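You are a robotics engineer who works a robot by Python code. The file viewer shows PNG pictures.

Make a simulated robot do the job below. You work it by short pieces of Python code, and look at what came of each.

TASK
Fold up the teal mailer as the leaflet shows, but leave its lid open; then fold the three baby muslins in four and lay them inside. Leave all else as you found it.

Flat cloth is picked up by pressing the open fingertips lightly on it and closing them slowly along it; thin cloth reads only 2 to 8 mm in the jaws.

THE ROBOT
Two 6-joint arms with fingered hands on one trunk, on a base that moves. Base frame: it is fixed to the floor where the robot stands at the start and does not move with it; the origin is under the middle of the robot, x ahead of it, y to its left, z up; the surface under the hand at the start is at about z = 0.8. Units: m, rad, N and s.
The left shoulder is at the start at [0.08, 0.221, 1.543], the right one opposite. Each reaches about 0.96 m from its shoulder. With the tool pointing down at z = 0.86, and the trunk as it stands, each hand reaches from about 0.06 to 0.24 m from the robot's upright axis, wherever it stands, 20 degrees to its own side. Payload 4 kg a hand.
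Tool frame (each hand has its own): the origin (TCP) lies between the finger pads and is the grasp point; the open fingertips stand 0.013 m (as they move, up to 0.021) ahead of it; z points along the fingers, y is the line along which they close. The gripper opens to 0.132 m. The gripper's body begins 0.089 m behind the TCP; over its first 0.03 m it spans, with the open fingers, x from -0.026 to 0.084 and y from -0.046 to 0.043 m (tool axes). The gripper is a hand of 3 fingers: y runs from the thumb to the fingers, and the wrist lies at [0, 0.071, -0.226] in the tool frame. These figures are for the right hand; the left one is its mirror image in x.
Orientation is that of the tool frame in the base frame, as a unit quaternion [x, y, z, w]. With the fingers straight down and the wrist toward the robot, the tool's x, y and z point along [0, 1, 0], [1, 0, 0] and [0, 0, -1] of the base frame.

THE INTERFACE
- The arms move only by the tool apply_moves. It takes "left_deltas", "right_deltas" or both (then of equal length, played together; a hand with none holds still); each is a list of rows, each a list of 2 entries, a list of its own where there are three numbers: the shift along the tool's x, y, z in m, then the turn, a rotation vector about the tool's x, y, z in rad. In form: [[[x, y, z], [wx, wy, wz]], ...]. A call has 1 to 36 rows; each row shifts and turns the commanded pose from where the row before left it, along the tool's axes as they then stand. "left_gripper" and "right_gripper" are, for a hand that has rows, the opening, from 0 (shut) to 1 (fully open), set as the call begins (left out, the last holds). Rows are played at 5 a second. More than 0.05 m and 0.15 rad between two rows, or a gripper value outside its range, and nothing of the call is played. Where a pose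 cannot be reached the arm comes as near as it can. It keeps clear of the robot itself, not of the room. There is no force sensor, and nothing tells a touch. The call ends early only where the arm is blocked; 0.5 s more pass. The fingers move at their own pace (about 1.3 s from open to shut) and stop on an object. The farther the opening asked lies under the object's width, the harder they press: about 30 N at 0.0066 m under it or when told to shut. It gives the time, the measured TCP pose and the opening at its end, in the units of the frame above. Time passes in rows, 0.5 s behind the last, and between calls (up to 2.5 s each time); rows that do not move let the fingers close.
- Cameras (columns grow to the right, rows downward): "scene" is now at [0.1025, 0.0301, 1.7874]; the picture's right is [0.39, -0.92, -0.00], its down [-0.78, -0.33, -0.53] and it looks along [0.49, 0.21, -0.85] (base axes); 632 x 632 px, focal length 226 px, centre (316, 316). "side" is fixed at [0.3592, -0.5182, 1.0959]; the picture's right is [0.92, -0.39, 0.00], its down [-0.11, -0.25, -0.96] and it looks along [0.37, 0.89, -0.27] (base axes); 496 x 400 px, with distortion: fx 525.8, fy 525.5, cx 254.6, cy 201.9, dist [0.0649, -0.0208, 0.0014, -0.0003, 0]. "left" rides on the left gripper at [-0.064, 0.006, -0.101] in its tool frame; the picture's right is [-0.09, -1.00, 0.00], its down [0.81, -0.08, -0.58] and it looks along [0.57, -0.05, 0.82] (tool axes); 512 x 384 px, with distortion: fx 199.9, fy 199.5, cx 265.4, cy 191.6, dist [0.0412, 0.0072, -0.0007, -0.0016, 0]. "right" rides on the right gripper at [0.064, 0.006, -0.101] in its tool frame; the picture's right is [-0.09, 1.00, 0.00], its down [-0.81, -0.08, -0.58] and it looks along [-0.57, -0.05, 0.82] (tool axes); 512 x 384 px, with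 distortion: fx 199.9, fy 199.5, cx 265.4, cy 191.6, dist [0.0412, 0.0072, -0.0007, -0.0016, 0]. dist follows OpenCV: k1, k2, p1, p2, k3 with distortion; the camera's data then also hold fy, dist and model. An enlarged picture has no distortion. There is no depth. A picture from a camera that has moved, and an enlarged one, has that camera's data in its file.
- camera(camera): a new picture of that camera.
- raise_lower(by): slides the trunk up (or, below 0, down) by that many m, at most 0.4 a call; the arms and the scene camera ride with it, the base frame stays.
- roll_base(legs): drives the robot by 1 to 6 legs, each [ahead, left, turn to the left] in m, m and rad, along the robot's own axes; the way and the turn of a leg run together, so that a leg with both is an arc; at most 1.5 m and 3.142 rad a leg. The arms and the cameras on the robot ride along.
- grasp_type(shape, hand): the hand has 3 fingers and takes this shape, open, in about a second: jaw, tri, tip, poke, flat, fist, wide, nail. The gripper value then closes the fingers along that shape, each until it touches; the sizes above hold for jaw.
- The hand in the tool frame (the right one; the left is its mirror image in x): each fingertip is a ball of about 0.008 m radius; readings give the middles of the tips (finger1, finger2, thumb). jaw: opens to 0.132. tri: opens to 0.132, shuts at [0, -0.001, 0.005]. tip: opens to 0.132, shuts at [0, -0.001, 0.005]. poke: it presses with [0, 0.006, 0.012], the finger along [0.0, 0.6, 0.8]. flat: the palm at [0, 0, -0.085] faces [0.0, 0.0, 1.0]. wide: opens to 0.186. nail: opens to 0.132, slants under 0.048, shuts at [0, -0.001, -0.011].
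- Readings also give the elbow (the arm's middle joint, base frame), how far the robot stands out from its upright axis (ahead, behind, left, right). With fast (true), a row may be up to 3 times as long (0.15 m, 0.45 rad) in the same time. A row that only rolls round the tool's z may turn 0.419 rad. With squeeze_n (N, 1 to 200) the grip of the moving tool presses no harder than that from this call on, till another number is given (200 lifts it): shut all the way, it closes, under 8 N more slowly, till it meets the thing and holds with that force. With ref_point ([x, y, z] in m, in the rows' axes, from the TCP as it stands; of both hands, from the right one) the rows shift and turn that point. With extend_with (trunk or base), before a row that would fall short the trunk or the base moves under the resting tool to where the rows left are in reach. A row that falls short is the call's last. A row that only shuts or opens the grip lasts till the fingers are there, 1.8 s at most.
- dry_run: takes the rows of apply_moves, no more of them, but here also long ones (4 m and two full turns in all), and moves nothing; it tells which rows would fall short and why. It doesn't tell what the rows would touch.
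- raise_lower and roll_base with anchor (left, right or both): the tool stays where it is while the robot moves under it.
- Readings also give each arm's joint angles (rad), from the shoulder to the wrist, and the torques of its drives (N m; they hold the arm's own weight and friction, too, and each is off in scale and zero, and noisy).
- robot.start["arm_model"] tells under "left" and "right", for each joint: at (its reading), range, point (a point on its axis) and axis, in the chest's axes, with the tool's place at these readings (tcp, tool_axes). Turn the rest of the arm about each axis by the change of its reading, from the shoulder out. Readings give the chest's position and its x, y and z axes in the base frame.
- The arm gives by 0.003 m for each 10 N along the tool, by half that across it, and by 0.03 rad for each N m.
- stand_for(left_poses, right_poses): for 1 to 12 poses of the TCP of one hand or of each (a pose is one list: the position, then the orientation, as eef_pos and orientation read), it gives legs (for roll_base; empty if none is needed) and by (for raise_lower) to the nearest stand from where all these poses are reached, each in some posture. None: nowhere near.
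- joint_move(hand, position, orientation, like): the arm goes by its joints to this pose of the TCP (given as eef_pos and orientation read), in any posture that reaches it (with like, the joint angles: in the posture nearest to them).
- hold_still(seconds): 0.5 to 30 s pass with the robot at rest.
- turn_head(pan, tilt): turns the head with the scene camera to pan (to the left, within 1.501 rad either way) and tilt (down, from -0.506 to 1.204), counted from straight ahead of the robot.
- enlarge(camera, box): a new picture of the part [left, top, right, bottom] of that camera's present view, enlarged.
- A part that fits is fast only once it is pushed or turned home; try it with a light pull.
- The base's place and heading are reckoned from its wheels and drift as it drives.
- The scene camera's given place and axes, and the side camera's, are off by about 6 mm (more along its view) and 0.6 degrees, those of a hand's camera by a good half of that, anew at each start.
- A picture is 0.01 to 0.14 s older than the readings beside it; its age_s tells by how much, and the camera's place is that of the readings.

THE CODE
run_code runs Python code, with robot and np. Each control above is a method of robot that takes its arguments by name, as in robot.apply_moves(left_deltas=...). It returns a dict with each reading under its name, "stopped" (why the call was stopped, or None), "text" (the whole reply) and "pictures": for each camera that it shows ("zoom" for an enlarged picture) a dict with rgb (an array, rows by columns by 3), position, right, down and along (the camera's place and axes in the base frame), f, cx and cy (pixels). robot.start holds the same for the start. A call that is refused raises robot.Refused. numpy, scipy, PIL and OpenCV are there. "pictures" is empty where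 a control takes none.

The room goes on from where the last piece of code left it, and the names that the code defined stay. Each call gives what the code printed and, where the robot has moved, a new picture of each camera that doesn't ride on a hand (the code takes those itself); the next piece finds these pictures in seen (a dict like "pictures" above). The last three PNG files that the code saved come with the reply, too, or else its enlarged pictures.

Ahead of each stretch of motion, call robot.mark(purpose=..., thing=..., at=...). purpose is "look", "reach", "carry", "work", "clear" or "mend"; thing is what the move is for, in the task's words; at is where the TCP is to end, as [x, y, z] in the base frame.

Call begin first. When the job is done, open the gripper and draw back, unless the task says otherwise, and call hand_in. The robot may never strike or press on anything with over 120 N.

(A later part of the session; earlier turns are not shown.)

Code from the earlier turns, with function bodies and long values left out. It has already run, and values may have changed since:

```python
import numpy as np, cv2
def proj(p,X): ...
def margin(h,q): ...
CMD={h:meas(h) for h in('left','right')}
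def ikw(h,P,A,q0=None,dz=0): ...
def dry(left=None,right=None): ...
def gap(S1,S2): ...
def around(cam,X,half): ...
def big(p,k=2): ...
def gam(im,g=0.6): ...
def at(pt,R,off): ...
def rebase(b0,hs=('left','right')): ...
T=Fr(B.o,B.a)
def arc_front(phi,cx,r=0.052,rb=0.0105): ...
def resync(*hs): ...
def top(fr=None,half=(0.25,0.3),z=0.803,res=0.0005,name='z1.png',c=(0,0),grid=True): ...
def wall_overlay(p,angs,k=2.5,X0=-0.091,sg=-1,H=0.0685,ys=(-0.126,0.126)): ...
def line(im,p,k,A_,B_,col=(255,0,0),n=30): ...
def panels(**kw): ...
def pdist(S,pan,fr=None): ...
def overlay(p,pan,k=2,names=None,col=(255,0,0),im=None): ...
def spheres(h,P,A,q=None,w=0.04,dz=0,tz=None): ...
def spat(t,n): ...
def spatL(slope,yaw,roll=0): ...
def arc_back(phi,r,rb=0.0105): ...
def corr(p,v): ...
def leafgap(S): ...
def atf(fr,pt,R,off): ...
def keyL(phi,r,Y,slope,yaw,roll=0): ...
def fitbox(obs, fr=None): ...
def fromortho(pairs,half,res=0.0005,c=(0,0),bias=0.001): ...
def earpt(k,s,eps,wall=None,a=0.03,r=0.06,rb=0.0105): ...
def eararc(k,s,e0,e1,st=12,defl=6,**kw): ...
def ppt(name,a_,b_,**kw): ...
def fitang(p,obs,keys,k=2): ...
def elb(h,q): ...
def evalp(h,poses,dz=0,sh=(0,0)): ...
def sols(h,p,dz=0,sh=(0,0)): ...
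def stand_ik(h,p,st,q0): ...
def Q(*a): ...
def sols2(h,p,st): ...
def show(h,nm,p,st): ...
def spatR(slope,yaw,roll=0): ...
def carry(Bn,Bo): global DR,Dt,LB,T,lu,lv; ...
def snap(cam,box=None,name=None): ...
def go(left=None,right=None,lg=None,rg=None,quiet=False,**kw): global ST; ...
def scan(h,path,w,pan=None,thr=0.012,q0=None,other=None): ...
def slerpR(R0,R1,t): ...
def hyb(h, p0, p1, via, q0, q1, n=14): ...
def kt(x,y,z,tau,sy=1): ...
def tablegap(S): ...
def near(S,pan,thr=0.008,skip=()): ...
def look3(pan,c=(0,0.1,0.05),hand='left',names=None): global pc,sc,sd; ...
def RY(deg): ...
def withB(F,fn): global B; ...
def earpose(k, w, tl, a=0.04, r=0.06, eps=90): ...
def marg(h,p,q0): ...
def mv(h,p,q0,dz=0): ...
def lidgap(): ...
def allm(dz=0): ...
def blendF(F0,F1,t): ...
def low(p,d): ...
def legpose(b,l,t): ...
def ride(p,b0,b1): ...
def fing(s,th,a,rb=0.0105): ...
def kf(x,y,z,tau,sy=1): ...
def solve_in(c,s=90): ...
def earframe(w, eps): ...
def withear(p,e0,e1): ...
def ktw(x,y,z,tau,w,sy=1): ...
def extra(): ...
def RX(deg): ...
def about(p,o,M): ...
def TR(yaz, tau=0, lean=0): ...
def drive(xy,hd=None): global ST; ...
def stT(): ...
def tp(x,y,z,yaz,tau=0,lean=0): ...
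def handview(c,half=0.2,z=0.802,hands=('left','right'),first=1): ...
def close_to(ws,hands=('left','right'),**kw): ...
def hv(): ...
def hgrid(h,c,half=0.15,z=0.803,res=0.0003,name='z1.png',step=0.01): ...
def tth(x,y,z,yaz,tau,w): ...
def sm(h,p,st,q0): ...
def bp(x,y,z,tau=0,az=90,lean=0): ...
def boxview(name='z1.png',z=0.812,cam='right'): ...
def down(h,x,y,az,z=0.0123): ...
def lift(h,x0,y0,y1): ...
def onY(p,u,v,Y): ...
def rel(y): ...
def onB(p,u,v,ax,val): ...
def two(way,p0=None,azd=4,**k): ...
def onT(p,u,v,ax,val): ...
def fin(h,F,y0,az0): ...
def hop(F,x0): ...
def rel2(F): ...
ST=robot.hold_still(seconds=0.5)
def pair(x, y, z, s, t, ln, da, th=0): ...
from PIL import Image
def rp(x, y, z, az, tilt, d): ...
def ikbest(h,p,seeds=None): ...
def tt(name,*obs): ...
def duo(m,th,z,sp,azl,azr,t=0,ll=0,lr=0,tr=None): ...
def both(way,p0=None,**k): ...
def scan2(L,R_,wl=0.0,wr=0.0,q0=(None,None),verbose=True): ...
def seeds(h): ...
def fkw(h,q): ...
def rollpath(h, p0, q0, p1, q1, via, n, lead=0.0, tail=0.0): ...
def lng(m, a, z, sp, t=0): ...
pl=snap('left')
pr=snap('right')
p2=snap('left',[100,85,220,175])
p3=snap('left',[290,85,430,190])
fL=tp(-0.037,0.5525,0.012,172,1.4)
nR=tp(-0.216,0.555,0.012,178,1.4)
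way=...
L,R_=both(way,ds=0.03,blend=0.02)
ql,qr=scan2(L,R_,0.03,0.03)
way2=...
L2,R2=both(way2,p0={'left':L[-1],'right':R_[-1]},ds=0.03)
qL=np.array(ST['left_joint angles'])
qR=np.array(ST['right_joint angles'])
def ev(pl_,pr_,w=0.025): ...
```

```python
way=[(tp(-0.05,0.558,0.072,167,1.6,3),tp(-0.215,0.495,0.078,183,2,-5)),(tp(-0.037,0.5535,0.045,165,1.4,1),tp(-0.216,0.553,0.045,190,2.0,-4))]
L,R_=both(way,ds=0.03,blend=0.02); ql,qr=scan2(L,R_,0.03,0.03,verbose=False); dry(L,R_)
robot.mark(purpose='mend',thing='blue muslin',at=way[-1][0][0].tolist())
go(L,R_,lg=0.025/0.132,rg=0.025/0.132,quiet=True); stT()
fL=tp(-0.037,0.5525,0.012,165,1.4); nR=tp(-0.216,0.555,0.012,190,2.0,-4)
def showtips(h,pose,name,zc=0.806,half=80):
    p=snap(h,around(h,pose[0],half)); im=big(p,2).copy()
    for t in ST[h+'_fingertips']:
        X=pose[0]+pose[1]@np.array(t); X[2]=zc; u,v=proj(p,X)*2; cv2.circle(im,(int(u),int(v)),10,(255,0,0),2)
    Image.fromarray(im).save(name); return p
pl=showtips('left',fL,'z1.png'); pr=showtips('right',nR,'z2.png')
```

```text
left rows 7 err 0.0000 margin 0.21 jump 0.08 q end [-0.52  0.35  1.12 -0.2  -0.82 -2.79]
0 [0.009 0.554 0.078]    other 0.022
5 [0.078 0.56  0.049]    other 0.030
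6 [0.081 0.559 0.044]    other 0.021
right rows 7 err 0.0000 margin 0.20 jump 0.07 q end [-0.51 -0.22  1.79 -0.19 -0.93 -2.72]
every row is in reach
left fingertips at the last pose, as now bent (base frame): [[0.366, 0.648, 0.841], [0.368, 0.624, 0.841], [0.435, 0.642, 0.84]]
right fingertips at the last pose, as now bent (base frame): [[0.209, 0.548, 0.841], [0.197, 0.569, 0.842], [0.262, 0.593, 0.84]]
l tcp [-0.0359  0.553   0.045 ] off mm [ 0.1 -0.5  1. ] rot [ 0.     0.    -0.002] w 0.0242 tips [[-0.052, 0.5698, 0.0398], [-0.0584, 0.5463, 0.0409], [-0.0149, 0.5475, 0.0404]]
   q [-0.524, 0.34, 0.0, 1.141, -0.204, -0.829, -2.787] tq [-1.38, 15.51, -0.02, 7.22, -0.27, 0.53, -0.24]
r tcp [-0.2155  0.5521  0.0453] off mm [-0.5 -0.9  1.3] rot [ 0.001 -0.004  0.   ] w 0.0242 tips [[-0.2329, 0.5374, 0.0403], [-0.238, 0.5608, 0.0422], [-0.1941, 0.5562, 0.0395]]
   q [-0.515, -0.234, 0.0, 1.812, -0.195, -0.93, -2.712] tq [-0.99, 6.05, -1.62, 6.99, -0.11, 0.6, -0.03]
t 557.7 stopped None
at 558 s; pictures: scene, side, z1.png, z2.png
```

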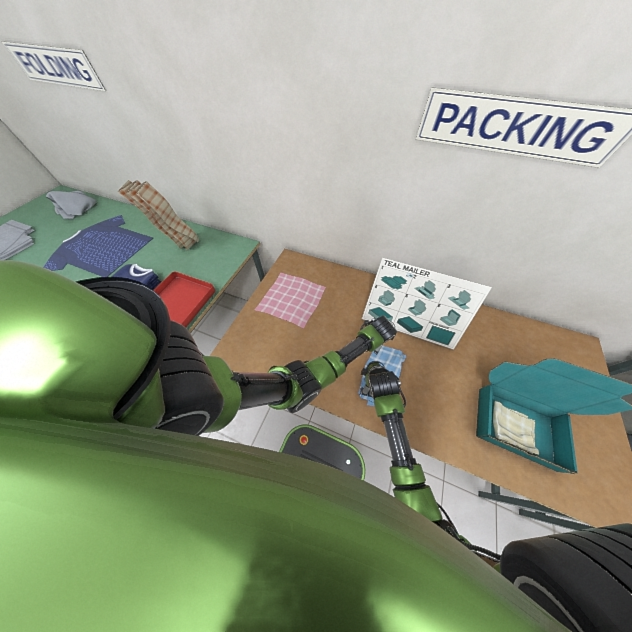

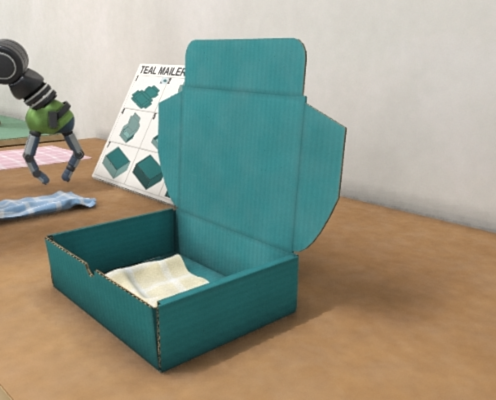

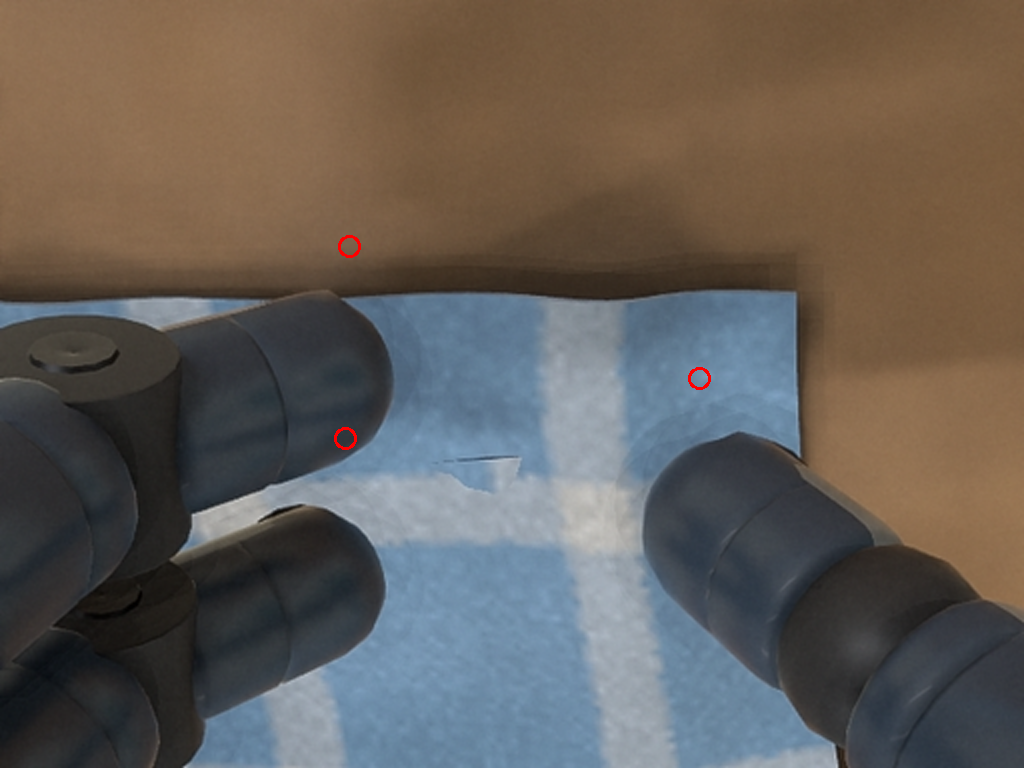

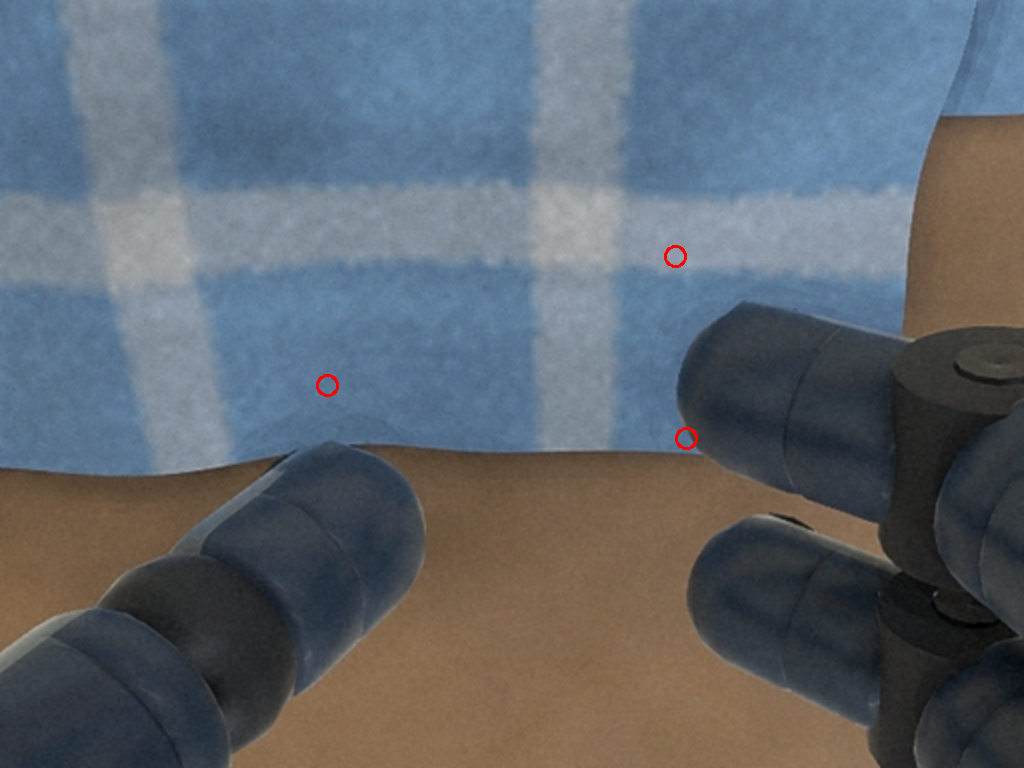

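```python
fL=tp(-0.037,0.553,0.012,165,1.4); nR=tp(-0.22,0.551,0.012,190,2.0,-4)
L,R_=both([(fL,nR)],ds=0.015)
robot.mark(purpose='mend',thing='blue muslin',at=fL[0].tolist())
go(L,R_,quiet=True); go([fL]*7,[nR]*7,lg=0,rg=0,squeeze_n=30,quiet=True); stT()
way=[(tp(-0.038,0.553+a,z,azl,0.5),tp(-0.223,0.551+b,z,azr,1,-4)) for a,b,z,azl,azr in((-0.006,-0.006,0.04,165,189),(-0.035,-0.035,0.085,163,186),(-0.085,-0.09,0.112,161,181))]
L,R_=both(way,ds=0.025,blend=0.02); ql,qr=scan2(L,R_,0,0,verbose=False); dry(L,R_)
go(L,R_,quiet=True); stT(); hv()
ps=snap('side',[0,110,150,231]); Image.fromarray(big({'rgb':gam(ps['rgb'],0.8)},2)).save('z3.png')
```

```text
l tcp [-0.0353  0.552   0.0146] off mm [ 0.7 -1.   3.6] rot [ 0.004 -0.    -0.004] w 0.0 tips [[-0.0368, 0.5656, 0.0102], [-0.0428, 0.5411, 0.0114], [-0.0313, 0.5513, 0.0115]]
   q [-0.532, 0.379, 0.0, 0.991, -0.257, -0.73, -2.74] tq [-0.13, 14.91, 0.24, 6.16, -0.31, 0.67, -0.25]
r tcp [-0.2173  0.5518  0.0145] off mm [1.7 0.8 3.5] rot [ 0.004 -0.011 -0.   ] w 0.0 tips [[-0.2158, 0.54, 0.0103], [-0.2199, 0.5641, 0.0117], [-0.2079, 0.5534, 0.0107]]
   q [-0.515, -0.229, 0.0, 1.716, -0.213, -0.834, -2.686] tq [-1.46, 1.98, -1.42, 4.65, 0.03, -0.48, -0.11]
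t 560.9 stopped None
left rows 7 err 0.0000 margin 0.23 jump 0.08 q end [-0.65  0.47  1.14 -0.25 -0.95 -2.74]
0 [0.081 0.556 0.023]  table:9(#0)   other 0.026
1 [0.08  0.548 0.045]    other 0.026
2 [0.081 0.536 0.065]    other 0.027
right rows 7 err 0.0000 margin 0.14 jump 0.09 q end [-0.25 -0.34  2.08 -0.11 -1.07 -2.86]
0 [-0.103  0.549  0.023]  table:8(#10)   
every row is in reach
left fingertips at the last pose, as now bent (base frame): [[0.425, 0.57, 0.907], [0.424, 0.546, 0.908], [0.433, 0.558, 0.909]]
right fingertips at the last pose, as now bent (base frame): [[0.261, 0.476, 0.907], [0.253, 0.498, 0.909], [0.266, 0.49, 0.909]]
l tcp [-0.0379  0.4671  0.1108] off mm [-0.9 -0.9 -0.2] rot [ 0.005  0.004 -0.001] w 0.0 tips [[-0.0384, 0.4807, 0.1063], [-0.0459, 0.4569, 0.107], [-0.0341, 0.4654, 0.1086]]
   q [-0.663, 0.457, 0.0, 1.155, -0.257, -0.969, -2.735] tq [-0.14, 19.93, 0.35, 8.28, -0.69, 0.93, -0.27]
r tcp [-0.2221  0.4603  0.1131] off mm [-0.1 -0.7  2.1] rot [ 0.003 -0.007  0.005] w 0.0 tips [[-0.2223, 0.4483, 0.1089], [-0.2228, 0.4728, 0.1103], [-0.2141, 0.4606, 0.1099]]
   q [-0.251, -0.358, 0.0, 2.103, -0.105, -1.059, -2.869] tq [-1.29, 1.26, -1.51, 6.74, -0.03, -0.26, -0.04]
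t 562.8 stopped None
at 564 s; pictures: scene, side, z1.png, z2.png, z3.png
```

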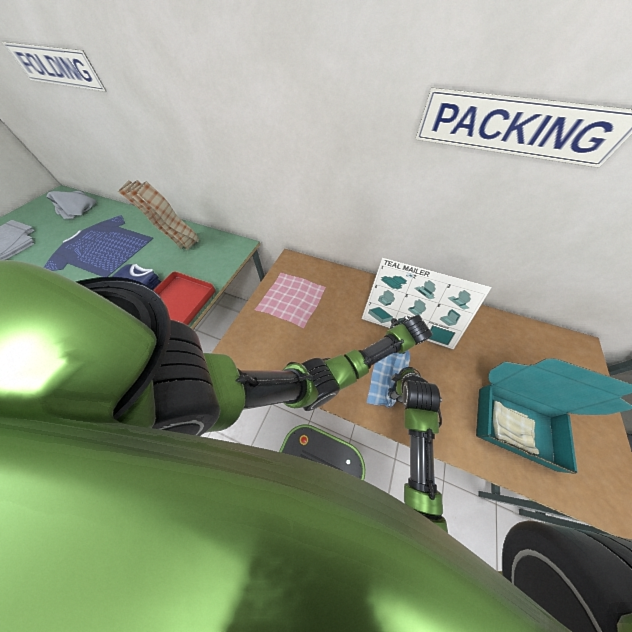

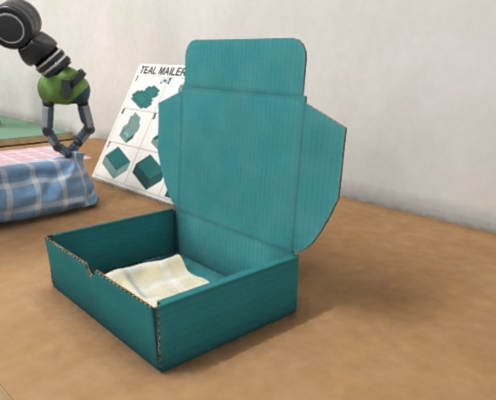

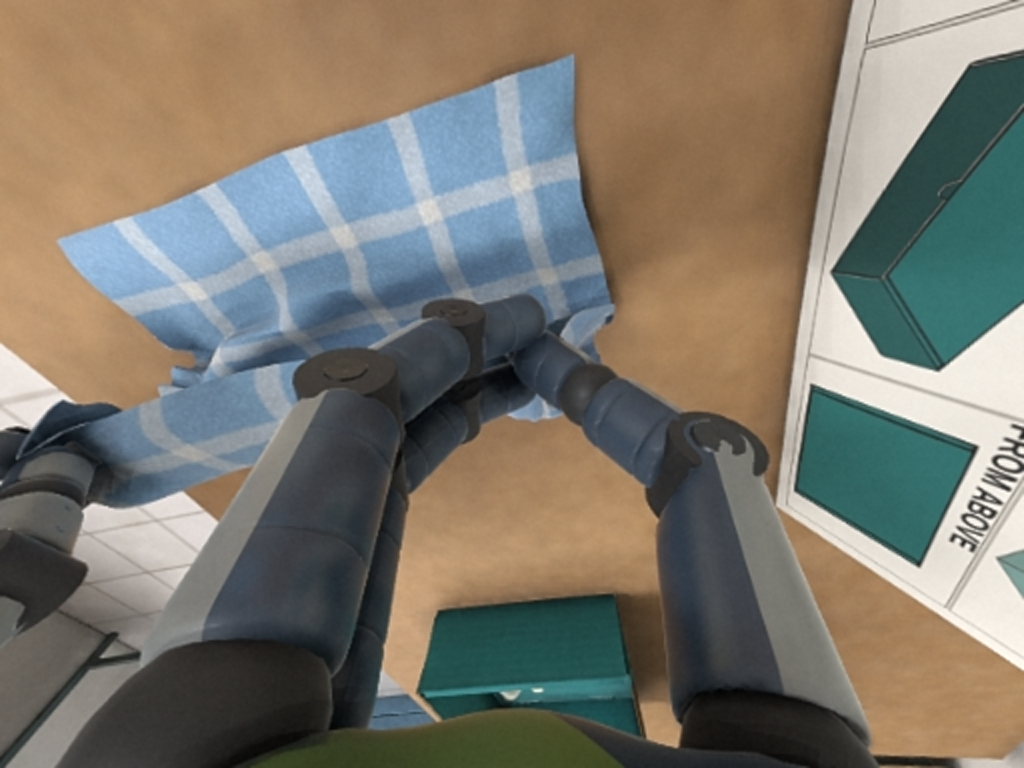

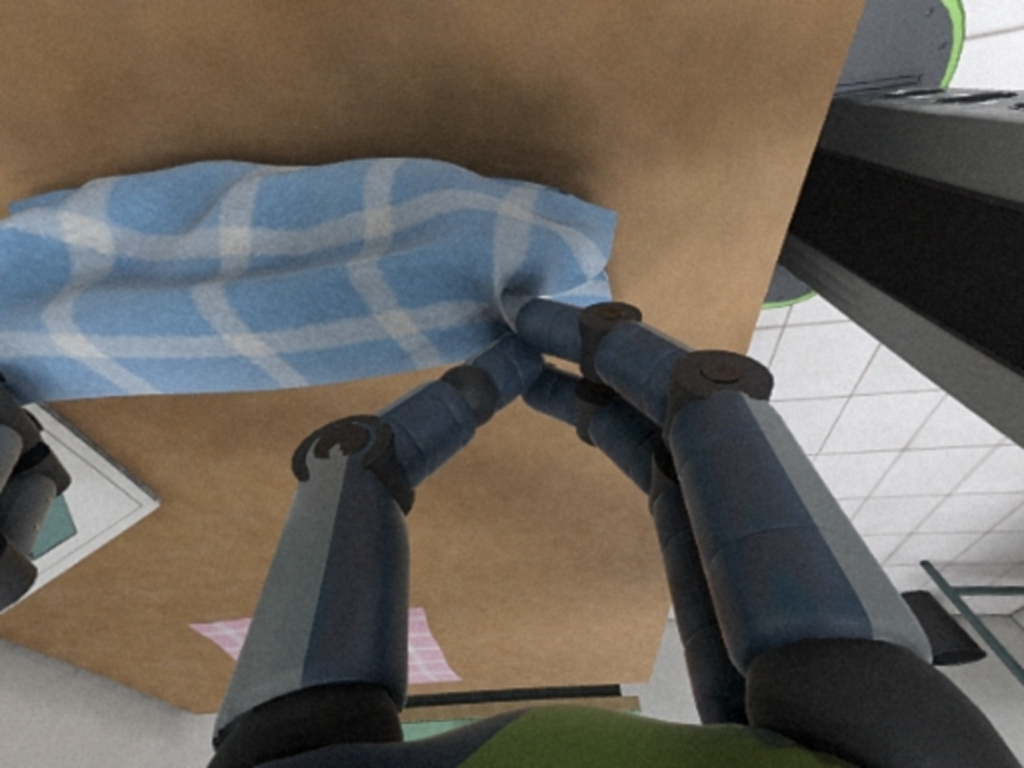

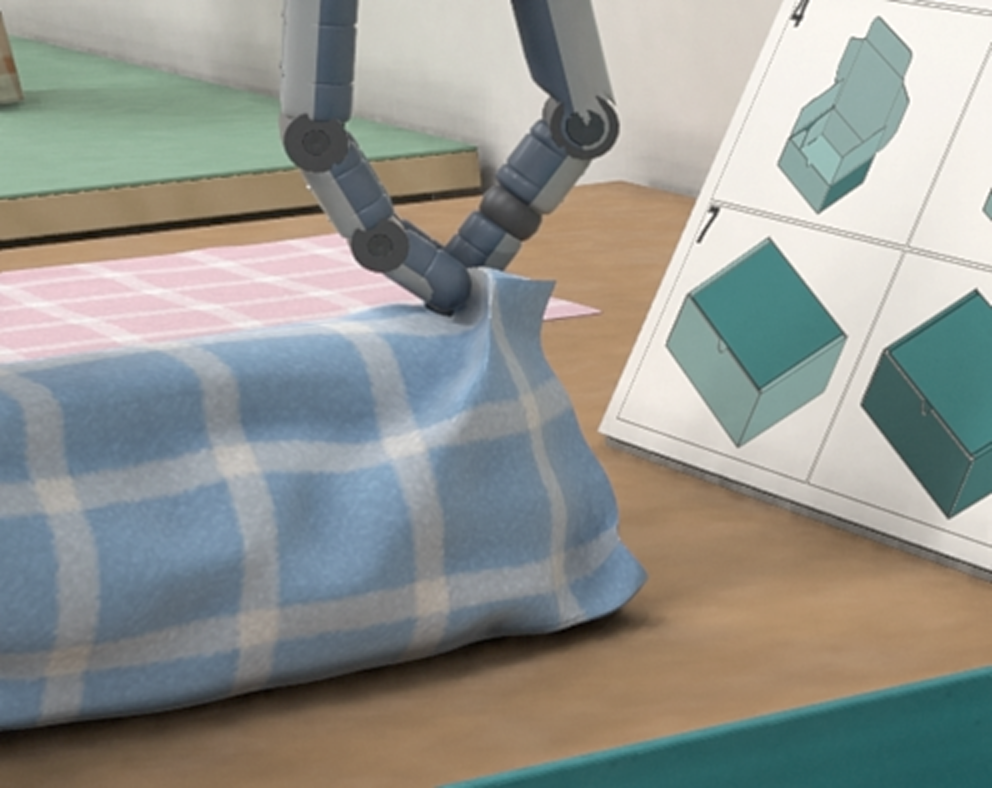

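```python
pl=snap('left')
for u,v in((573,55),(510,76),(400,115),(297,149),(208,186),(124,218),(59,241),(520,180),(343,236),(195,292),(610,310),(185,360)): print((u,v),onT(pl,u/2,v/2,2,0.003))
p=top(T,half=(0.17,0.12),c=(-0.13,0.49),res=0.0003,name='z1.png')
p2=snap('left',[10,130,170,250]); Image.fromarray(big({'rgb':gam(p2['rgb'],0.8)},2)).save('z2.png')
tt('top far corner',(ps,277,141),(pl,306,160))
```

```text
(573, 55) [-0.004  0.539  0.003]
(510, 76) [-0.03   0.539  0.003]
(400, 115) [-0.08   0.537  0.003]
(297, 149) [-0.129  0.535  0.003]
(208, 186) [-0.178  0.531  0.003]
(124, 218) [-0.225  0.526  0.003]
(59, 241) [-0.263  0.523  0.003]
(520, 180) [-0.036  0.502  0.003]
(343, 236) [-0.129  0.497  0.003]
(195, 292) [-0.22   0.488  0.003]
(610, 310) [-0.003  0.427  0.003]
(185, 360) [-0.256  0.452  0.003]
top far corner [-0.005   0.4651  0.0959] [11.4 10.6]
at 567 s; pictures: z1.png, z2.png
```

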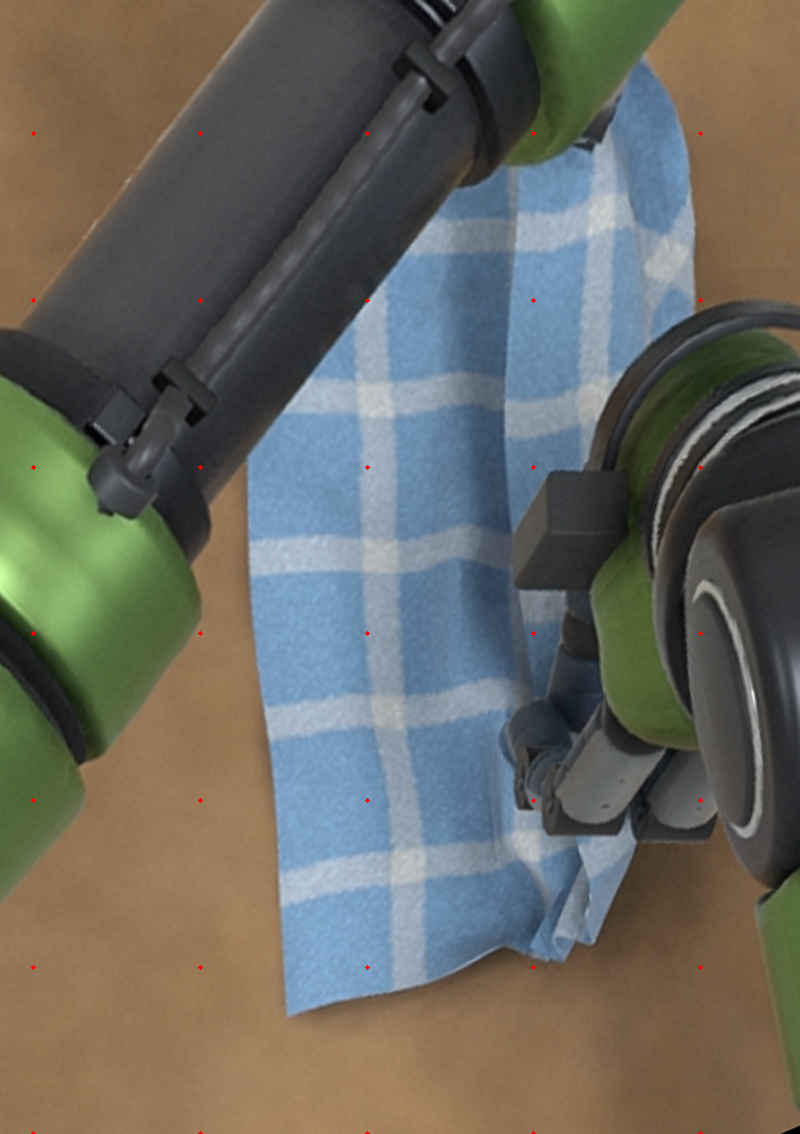

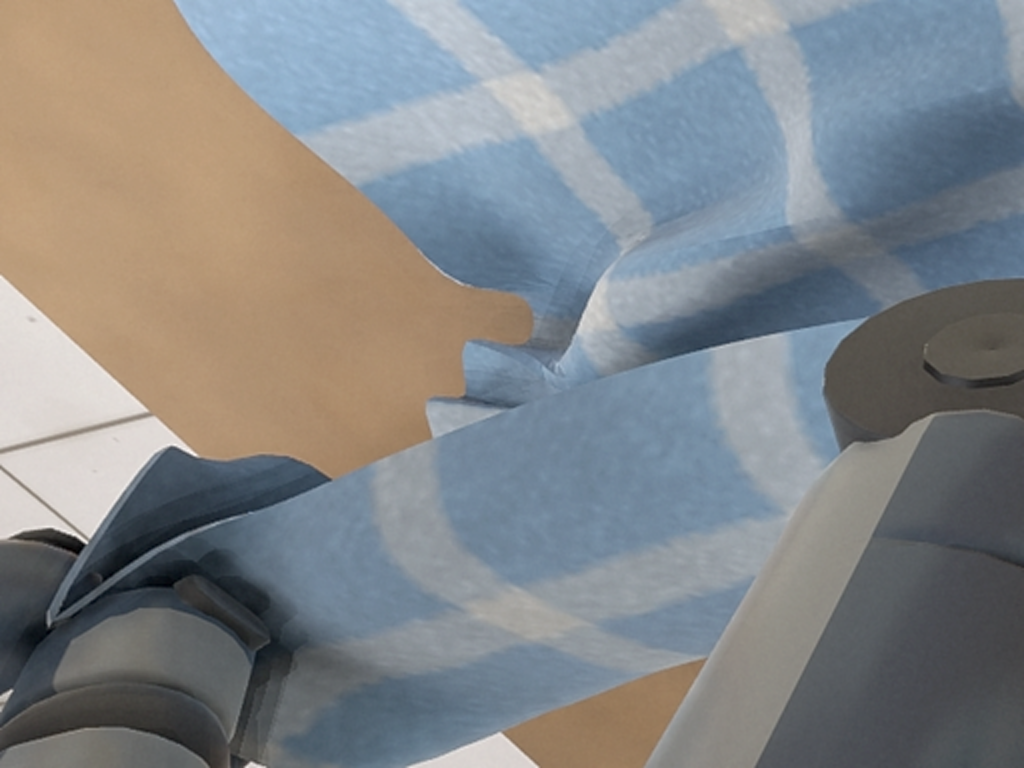

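```python
way=[(tp(-0.038,a,z,azl,0.5),tp(x,b,z,azr,1,-4)) for a,b,x,z,azl,azr in((0.482,0.467,-0.225,0.088,162,182),(0.512,0.493,-0.226,0.055,164,184),(0.531,0.511,-0.226,0.032,165,186),(0.531,0.511,-0.226,0.02,165,186))]
L,R_=both(way,ds=0.018,blend=0.012); ql,qr=scan2(L,R_,0,0); dry(L,R_)
robot.mark(purpose='mend',thing='blue muslin',at=way[-1][0][0].tolist())
go(L,R_,quiet=True); stT(); hv()
ps=snap('side',[0,150,130,255]); Image.fromarray(big({'rgb':gam(ps['rgb'],0.8)},2)).save('z3.png')
```

```text
left rows 8 err 0.0000 margin 0.27 jump 0.04 q end [-0.57  0.41  0.96 -0.29 -0.72 -2.68]
7 [0.081 0.537 0.019]  table:5(#0)   
right rows 8 err 0.0000 margin 0.15 jump 0.05 q end [-0.42 -0.29  1.77 -0.2  -0.83 -2.72]
7 [-0.107  0.511  0.019]  table:5(#10)   
 mL [0.27, 0.28, 0.28, 0.29, 0.3, 0.3, 0.31, 0.32]
 mR [0.15, 0.15, 0.18, 0.21, 0.23, 0.26, 0.27, 0.28]
 span [0.186, 0.187, 0.188, 0.188, 0.189, 0.189, 0.189, 0.189]
every row is in reach
left fingertips at the last pose, as now bent (base frame): [[0.402, 0.629, 0.815], [0.404, 0.605, 0.816], [0.411, 0.618, 0.818]]
right fingertips at the last pose, as now bent (base frame): [[0.242, 0.522, 0.816], [0.232, 0.544, 0.817], [0.245, 0.537, 0.817]]
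l tcp [-0.0393  0.5302  0.0183] off mm [-2.3 -0.8 -0.7] rot [ 0.006  0.007 -0.006] w 0.0 tips [[-0.0407, 0.5437, 0.0138], [-0.0466, 0.5195, 0.0145], [-0.0353, 0.5288, 0.0161]]
   q [-0.574, 0.396, 0.0, 0.977, -0.295, -0.735, -2.679] tq [0.87, 20.09, 0.08, 8.01, -0.96, 1.23, -0.36]
r tcp [-0.2242  0.51    0.0218] off mm [ 0.8 -1.   2.8] rot [-0.001 -0.006  0.003] w 0.0 tips [[-0.2234, 0.498, 0.0177], [-0.226, 0.5224, 0.019], [-0.2163, 0.5109, 0.0186]]
   q [-0.415, -0.304, 0.0, 1.796, -0.195, -0.824, -2.726] tq [-0.71, 1.46, -1.32, 5.63, 0.24, -0.43, -0.07]
t 571.2 stopped None
at 571 s; pictures: scene, side, z1.png, z2.png, z3.png
```

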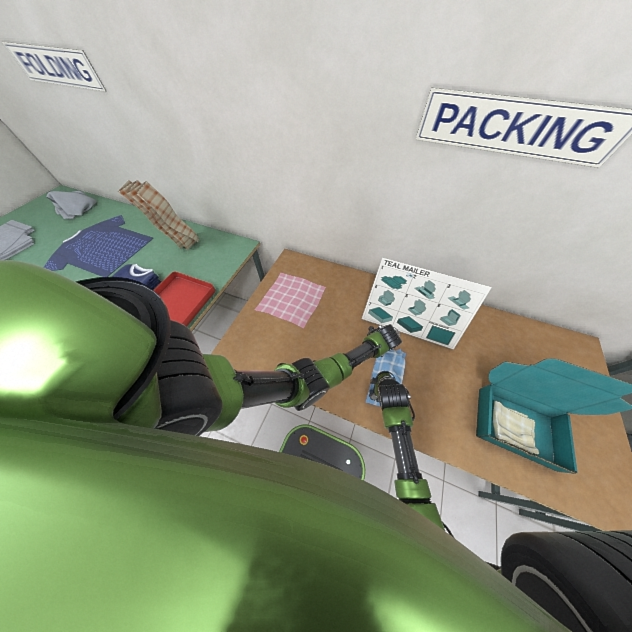

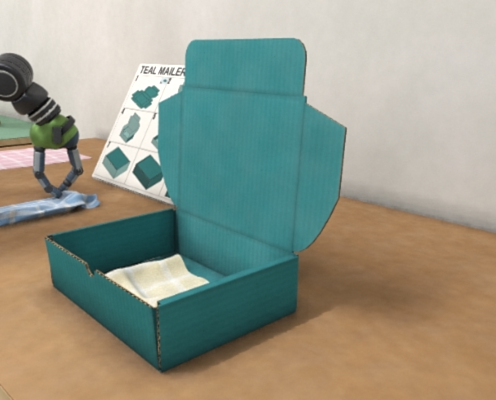

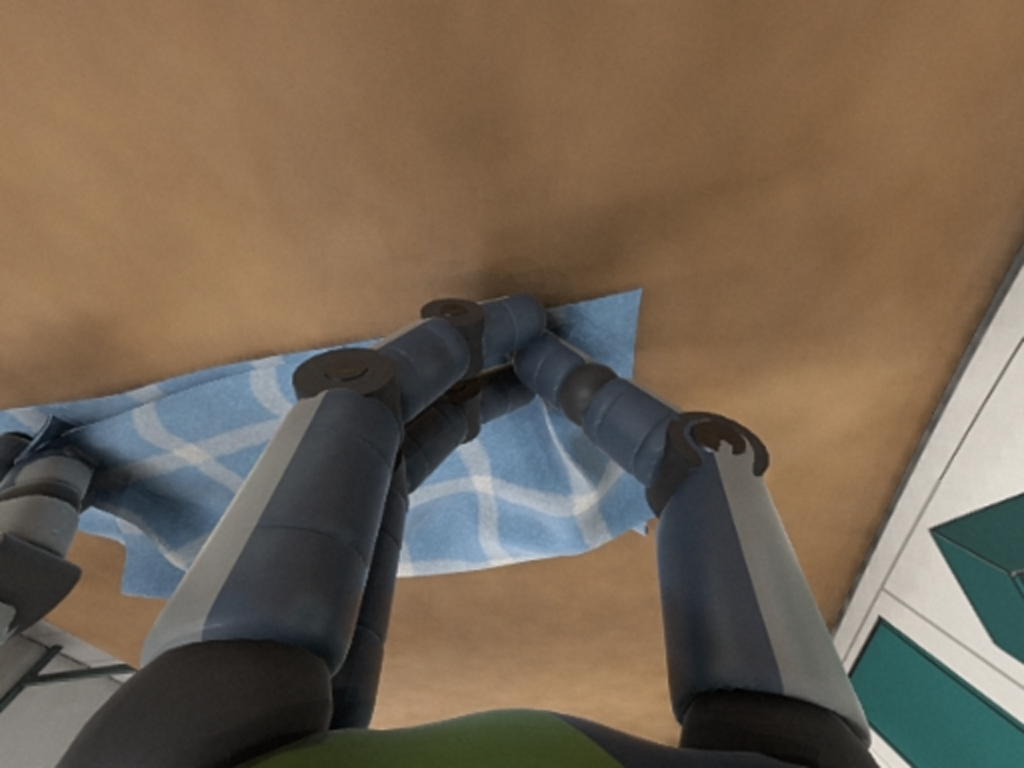

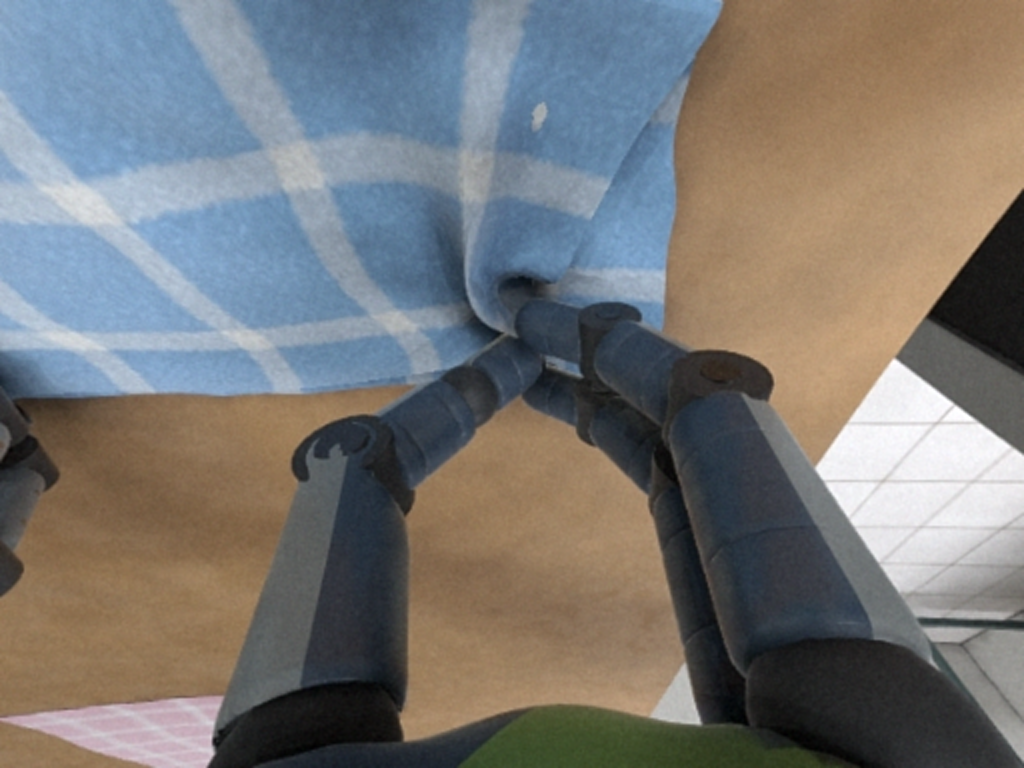

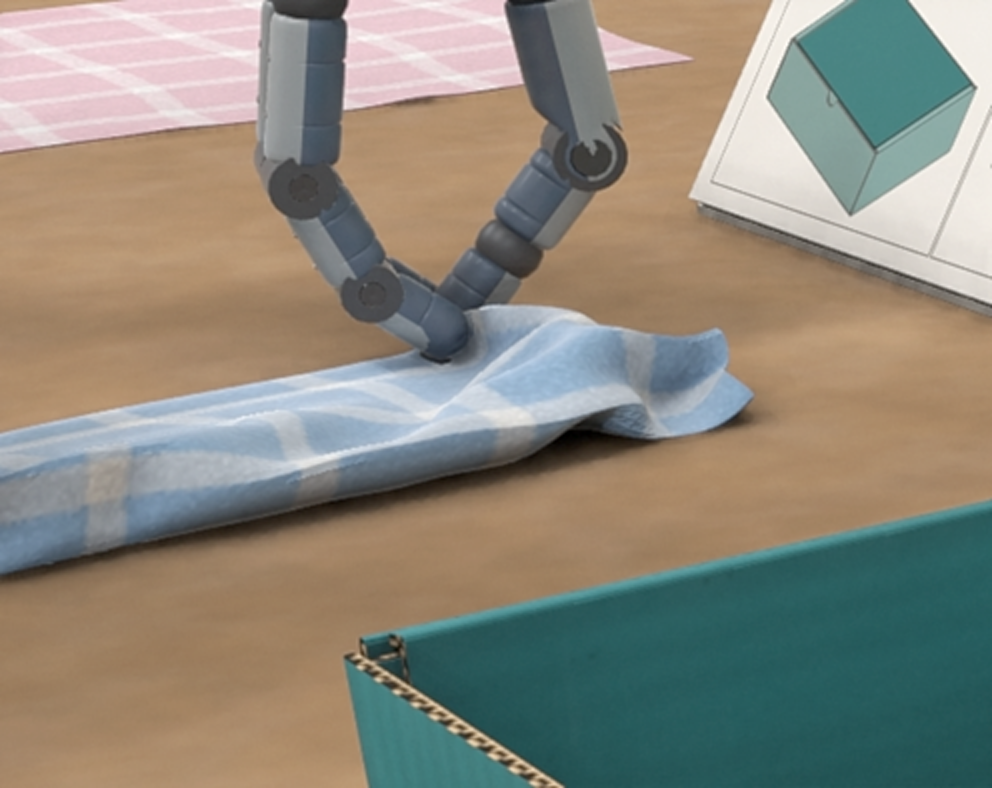

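```python
qL=np.array(ST['left_joint angles']); qR=np.array(ST['right_joint angles'])
for azl,azr,ln in((168,172,6),(165,170,6),(162,168,6),(165,170,5)):
    for z in(0.012,0.16): print(azl,azr,ln,z,ev(tp(-0.13,0.51,z,azl,2.5,ln),tp(-0.13,0.43,z,azr,2.5,-ln),0.05))
hL=tp(-0.13,0.513,0.07,164,2.5,6); hR=tp(-0.13,0.428,0.07,169,2.5,-6)
way=[(tp(-0.038,0.531,0.05,165,1,1),tp(-0.226,0.508,0.05,185,1.5,-4)),(tp(-0.06,0.53,0.07,164,2,4),tp(-0.205,0.44,0.072,174,2,-6)),(hL,hR)]
L,R_=both(way,ds=0.03,blend=0.02); L=[CMD['left']]*3+L; R_=[CMD['right']]*3+R_
ql,qr=scan2(L,R_,0.05,0.05); dry(L,R_)
```

```text
168 172 6 0.012 gap 0.011 mL 0.49 mR 0.18
168 172 6 0.16 gap 0.011 mL 0.36 mR 0.14
165 170 6 0.012 gap 0.012 mL 0.41 mR 0.24
165 170 6 0.16 gap 0.012 mL 0.30 mR 0.18
162 168 6 0.012 gap 0.012 mL 0.33 mR 0.29
162 168 6 0.16 gap 0.012 mL 0.24 mR 0.22
165 170 5 0.012 gap 0.004 mL 0.42 mR 0.25
165 170 5 0.16 gap 0.004 mL 0.31 mR 0.18
left rows 10 err 0.0000 margin 0.23 jump 0.11 q end [-0.65  0.17  1.45 -0.18 -0.97 -2.67]
0 [0.081 0.537 0.019]  table:5(#0)   
1 [0.081 0.537 0.019]  table:5(#0)   
2 [0.081 0.537 0.019]  table:5(#0)   
8 [0.002 0.52  0.069]    other 0.019
9 [-0.011  0.516  0.069]    other 0.017
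right rows 10 err 0.0000 margin 0.20 jump 0.10 q end [-0.11 -0.1   1.76 -0.12 -1.   -2.77]
0 [-0.107  0.511  0.019]  table:5(#0)   
1 [-0.107  0.511  0.019]  table:5(#0)   
2 [-0.107  0.511  0.019]  table:5(#0)   
 mL [0.32, 0.32, 0.32, 0.29, 0.25, 0.23, 0.23, 0.26, 0.3, 0.33]
 mR [0.28, 0.28, 0.28, 0.27, 0.25, 0.22, 0.2, 0.2, 0.22, 0.23]
 span [0.189, 0.189, 0.189, 0.189, 0.182, 0.174, 0.16, 0.12, 0.09, 0.085]
every row is in reach
left fingertips at the last pose, as now bent (base frame): [[0.322, 0.579, 0.864], [0.324, 0.556, 0.867], [0.331, 0.569, 0.868]]
right fingertips at the last pose, as now bent (base frame): [[0.357, 0.477, 0.865], [0.354, 0.501, 0.868], [0.364, 0.491, 0.867]]
at 571 s; pictures: scene, side
```

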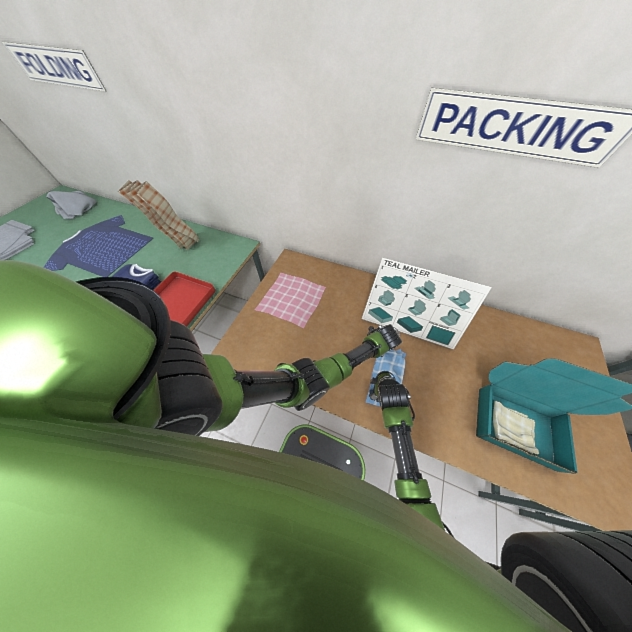

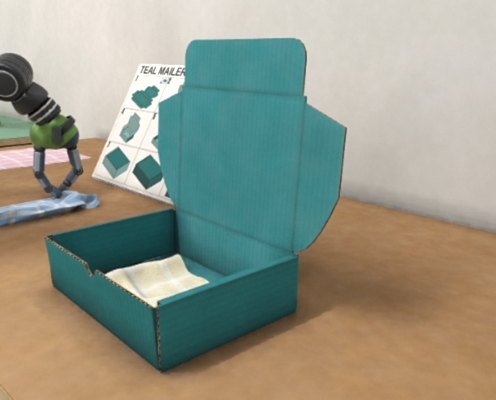

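```python
robot.mark(purpose='reach',thing='blue muslin',at=hR[0].tolist())
go(L,R_,lg=0.05/0.132,rg=0.05/0.132,quiet=True); stT(); hv()
p=top(T,half=(0.17,0.12),c=(-0.13,0.48),res=0.0003,name='z3.png')
```

```text
l tcp [-0.1287  0.513   0.0695] off mm [ 0.3 -0.   0.5] rot [ 0.003  0.    -0.003] w 0.0512 tips [[-0.1575, 0.533, 0.0648], [-0.1648, 0.5102, 0.0674], [-0.096, 0.5028, 0.0638]]
   q [-0.66, 0.164, 0.0, 1.456, -0.187, -0.984, -2.67] tq [-0.19, 13.9, 0.21, 7.32, -0.05, 0.33, -0.22]
r tcp [-0.1292  0.4283  0.07  ] off mm [-0.2  0.3  1. ] rot [0.002 0.004 0.007] w 0.0502 tips [[-0.1638, 0.4235, 0.0646], [-0.1598, 0.4458, 0.0667], [-0.0949, 0.4227, 0.0644]]
   q [-0.103, -0.113, 0.0, 1.773, -0.11, -1.011, -2.787] tq [-0.97, 8.2, -1.43, 7.23, -0.2, 0.61, 0.03]
t 574.7 stopped None
at 575 s; pictures: scene, side, z1.png, z2.png, z3.png
```

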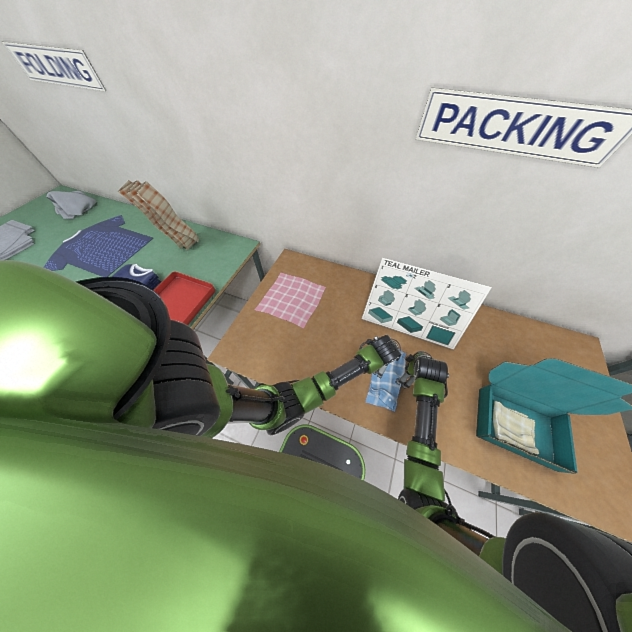

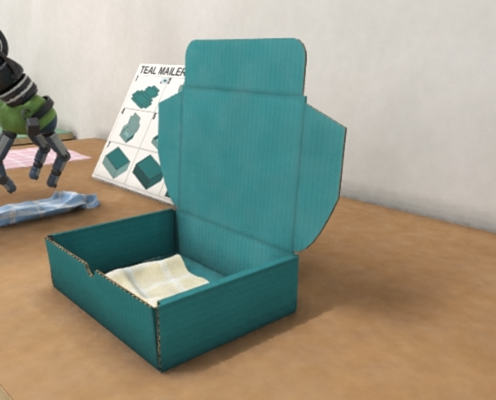

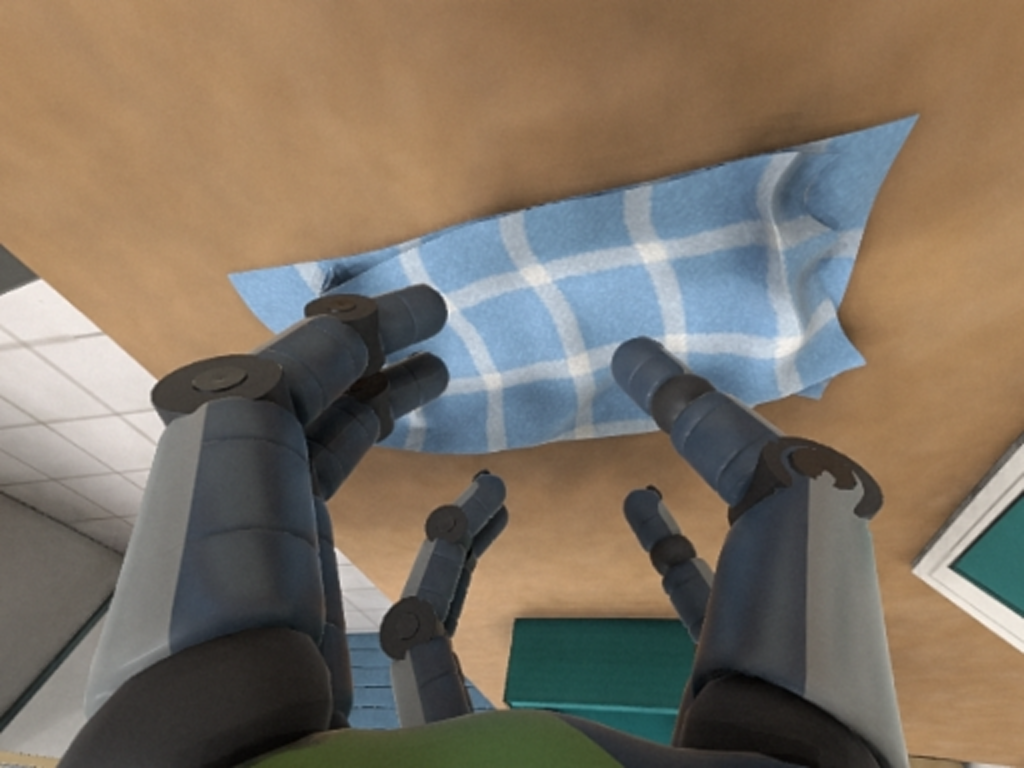

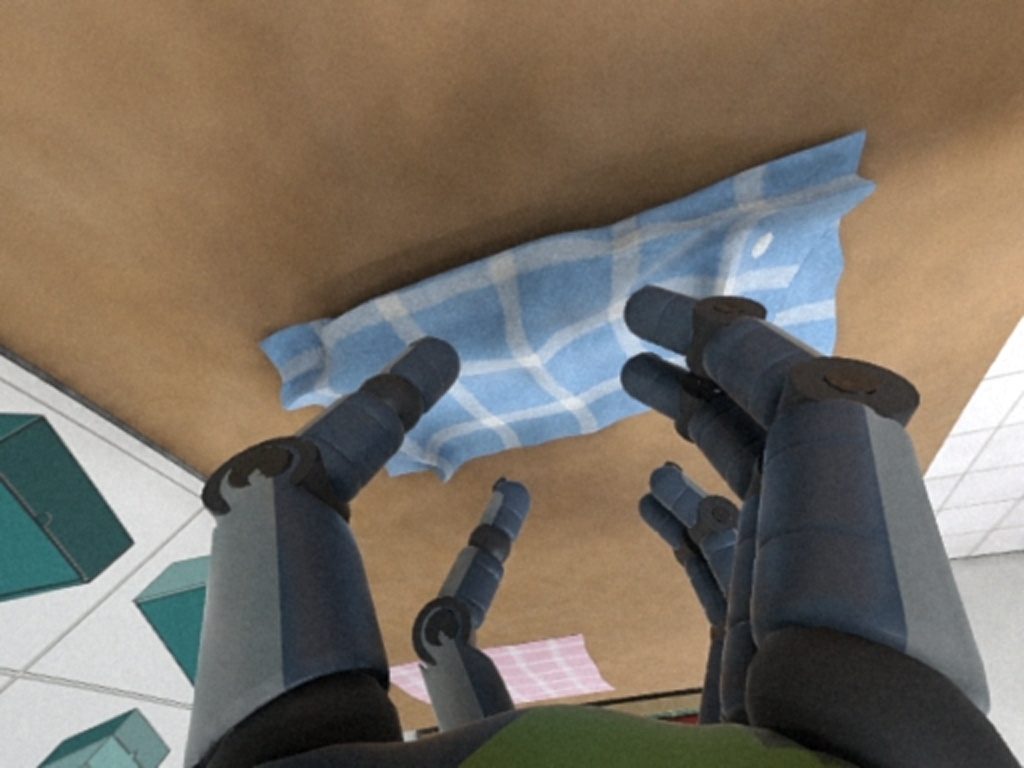

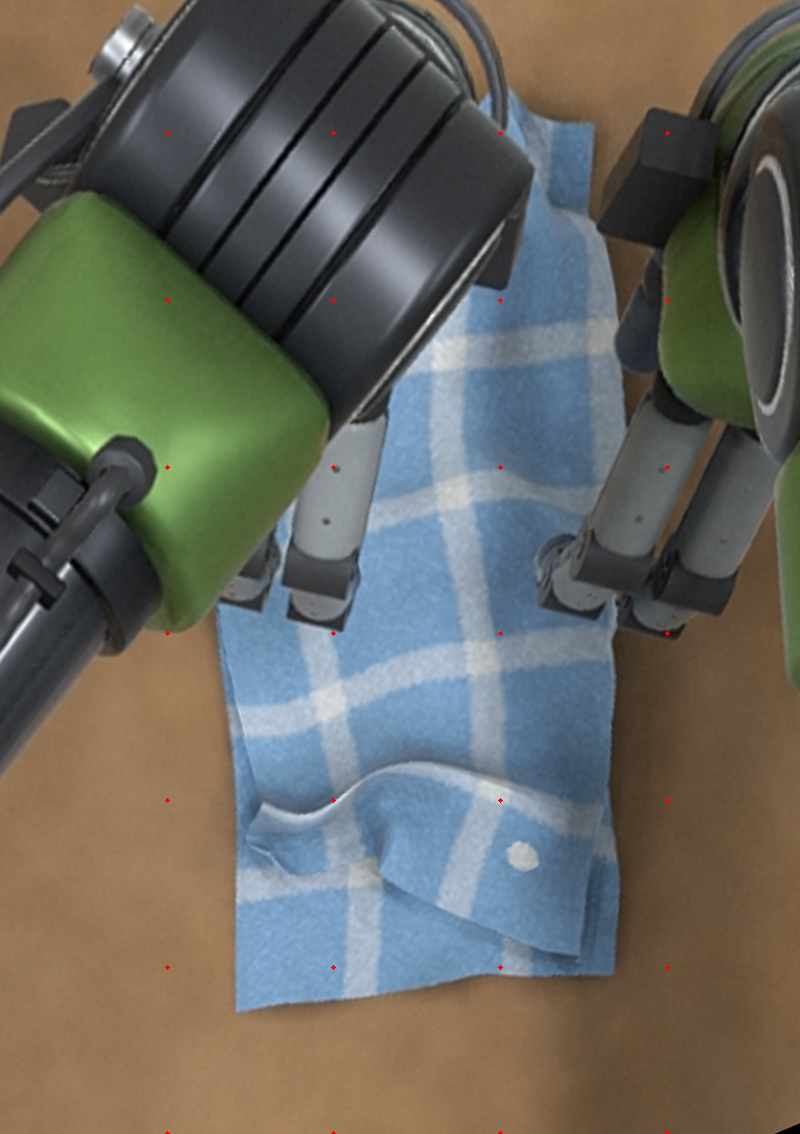

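```python
pl=snap('left'); pr=snap('right')
tt('1st',(pl,268,138.5),(pr,287,201.5)); tt('2nd',(pl,289.5,182),(pr,264,180.5)); tt('3rd',(pl,292,215),(pr,251,133)); tt('hem',(pl,255,107),(pr,296,217))
for u,v in((500,252),(400,293),(622,222)): print('fold',onT(pr,u/2,v/2,2,0.012))
for u,v in((918,115),(229,275),(645,186),(410,245),(795,150)): print('hem',onT(pl,u/2,v/2,2,0.005))
eL=tp(-0.1255,0.511,0.012,168,2.5,6); eR=tp(-0.1215,0.431,0.012,172,2.5,-6)
print(ev(eL,eR,0.05))
showtips('left',eL,'z1.png',0.808,110); showtips('right',eR,'z2.png',0.812,110);
```

```text
1st [-0.132   0.5111  0.0061] [2.4 1.9]
2nd [-0.1181  0.4688  0.0146] [1.5 1.5]
3rd [-0.1209  0.4213  0.0126] [1.6 2.2]
hem [-0.137   0.5382  0.0074] [2.7 1.8]
fold [-0.124  0.416  0.012]
fold [-0.079  0.421  0.012]
fold [-0.171  0.419  0.012]
hem [-0.005  0.542  0.005]
hem [-0.262  0.531  0.005]
hem [-0.085  0.538  0.005]
hem [-0.178  0.532  0.005]
hem [-0.037  0.54   0.005]
gap 0.011 mL 0.48 mR 0.18
at 575 s; pictures: z1.png, z2.png
```

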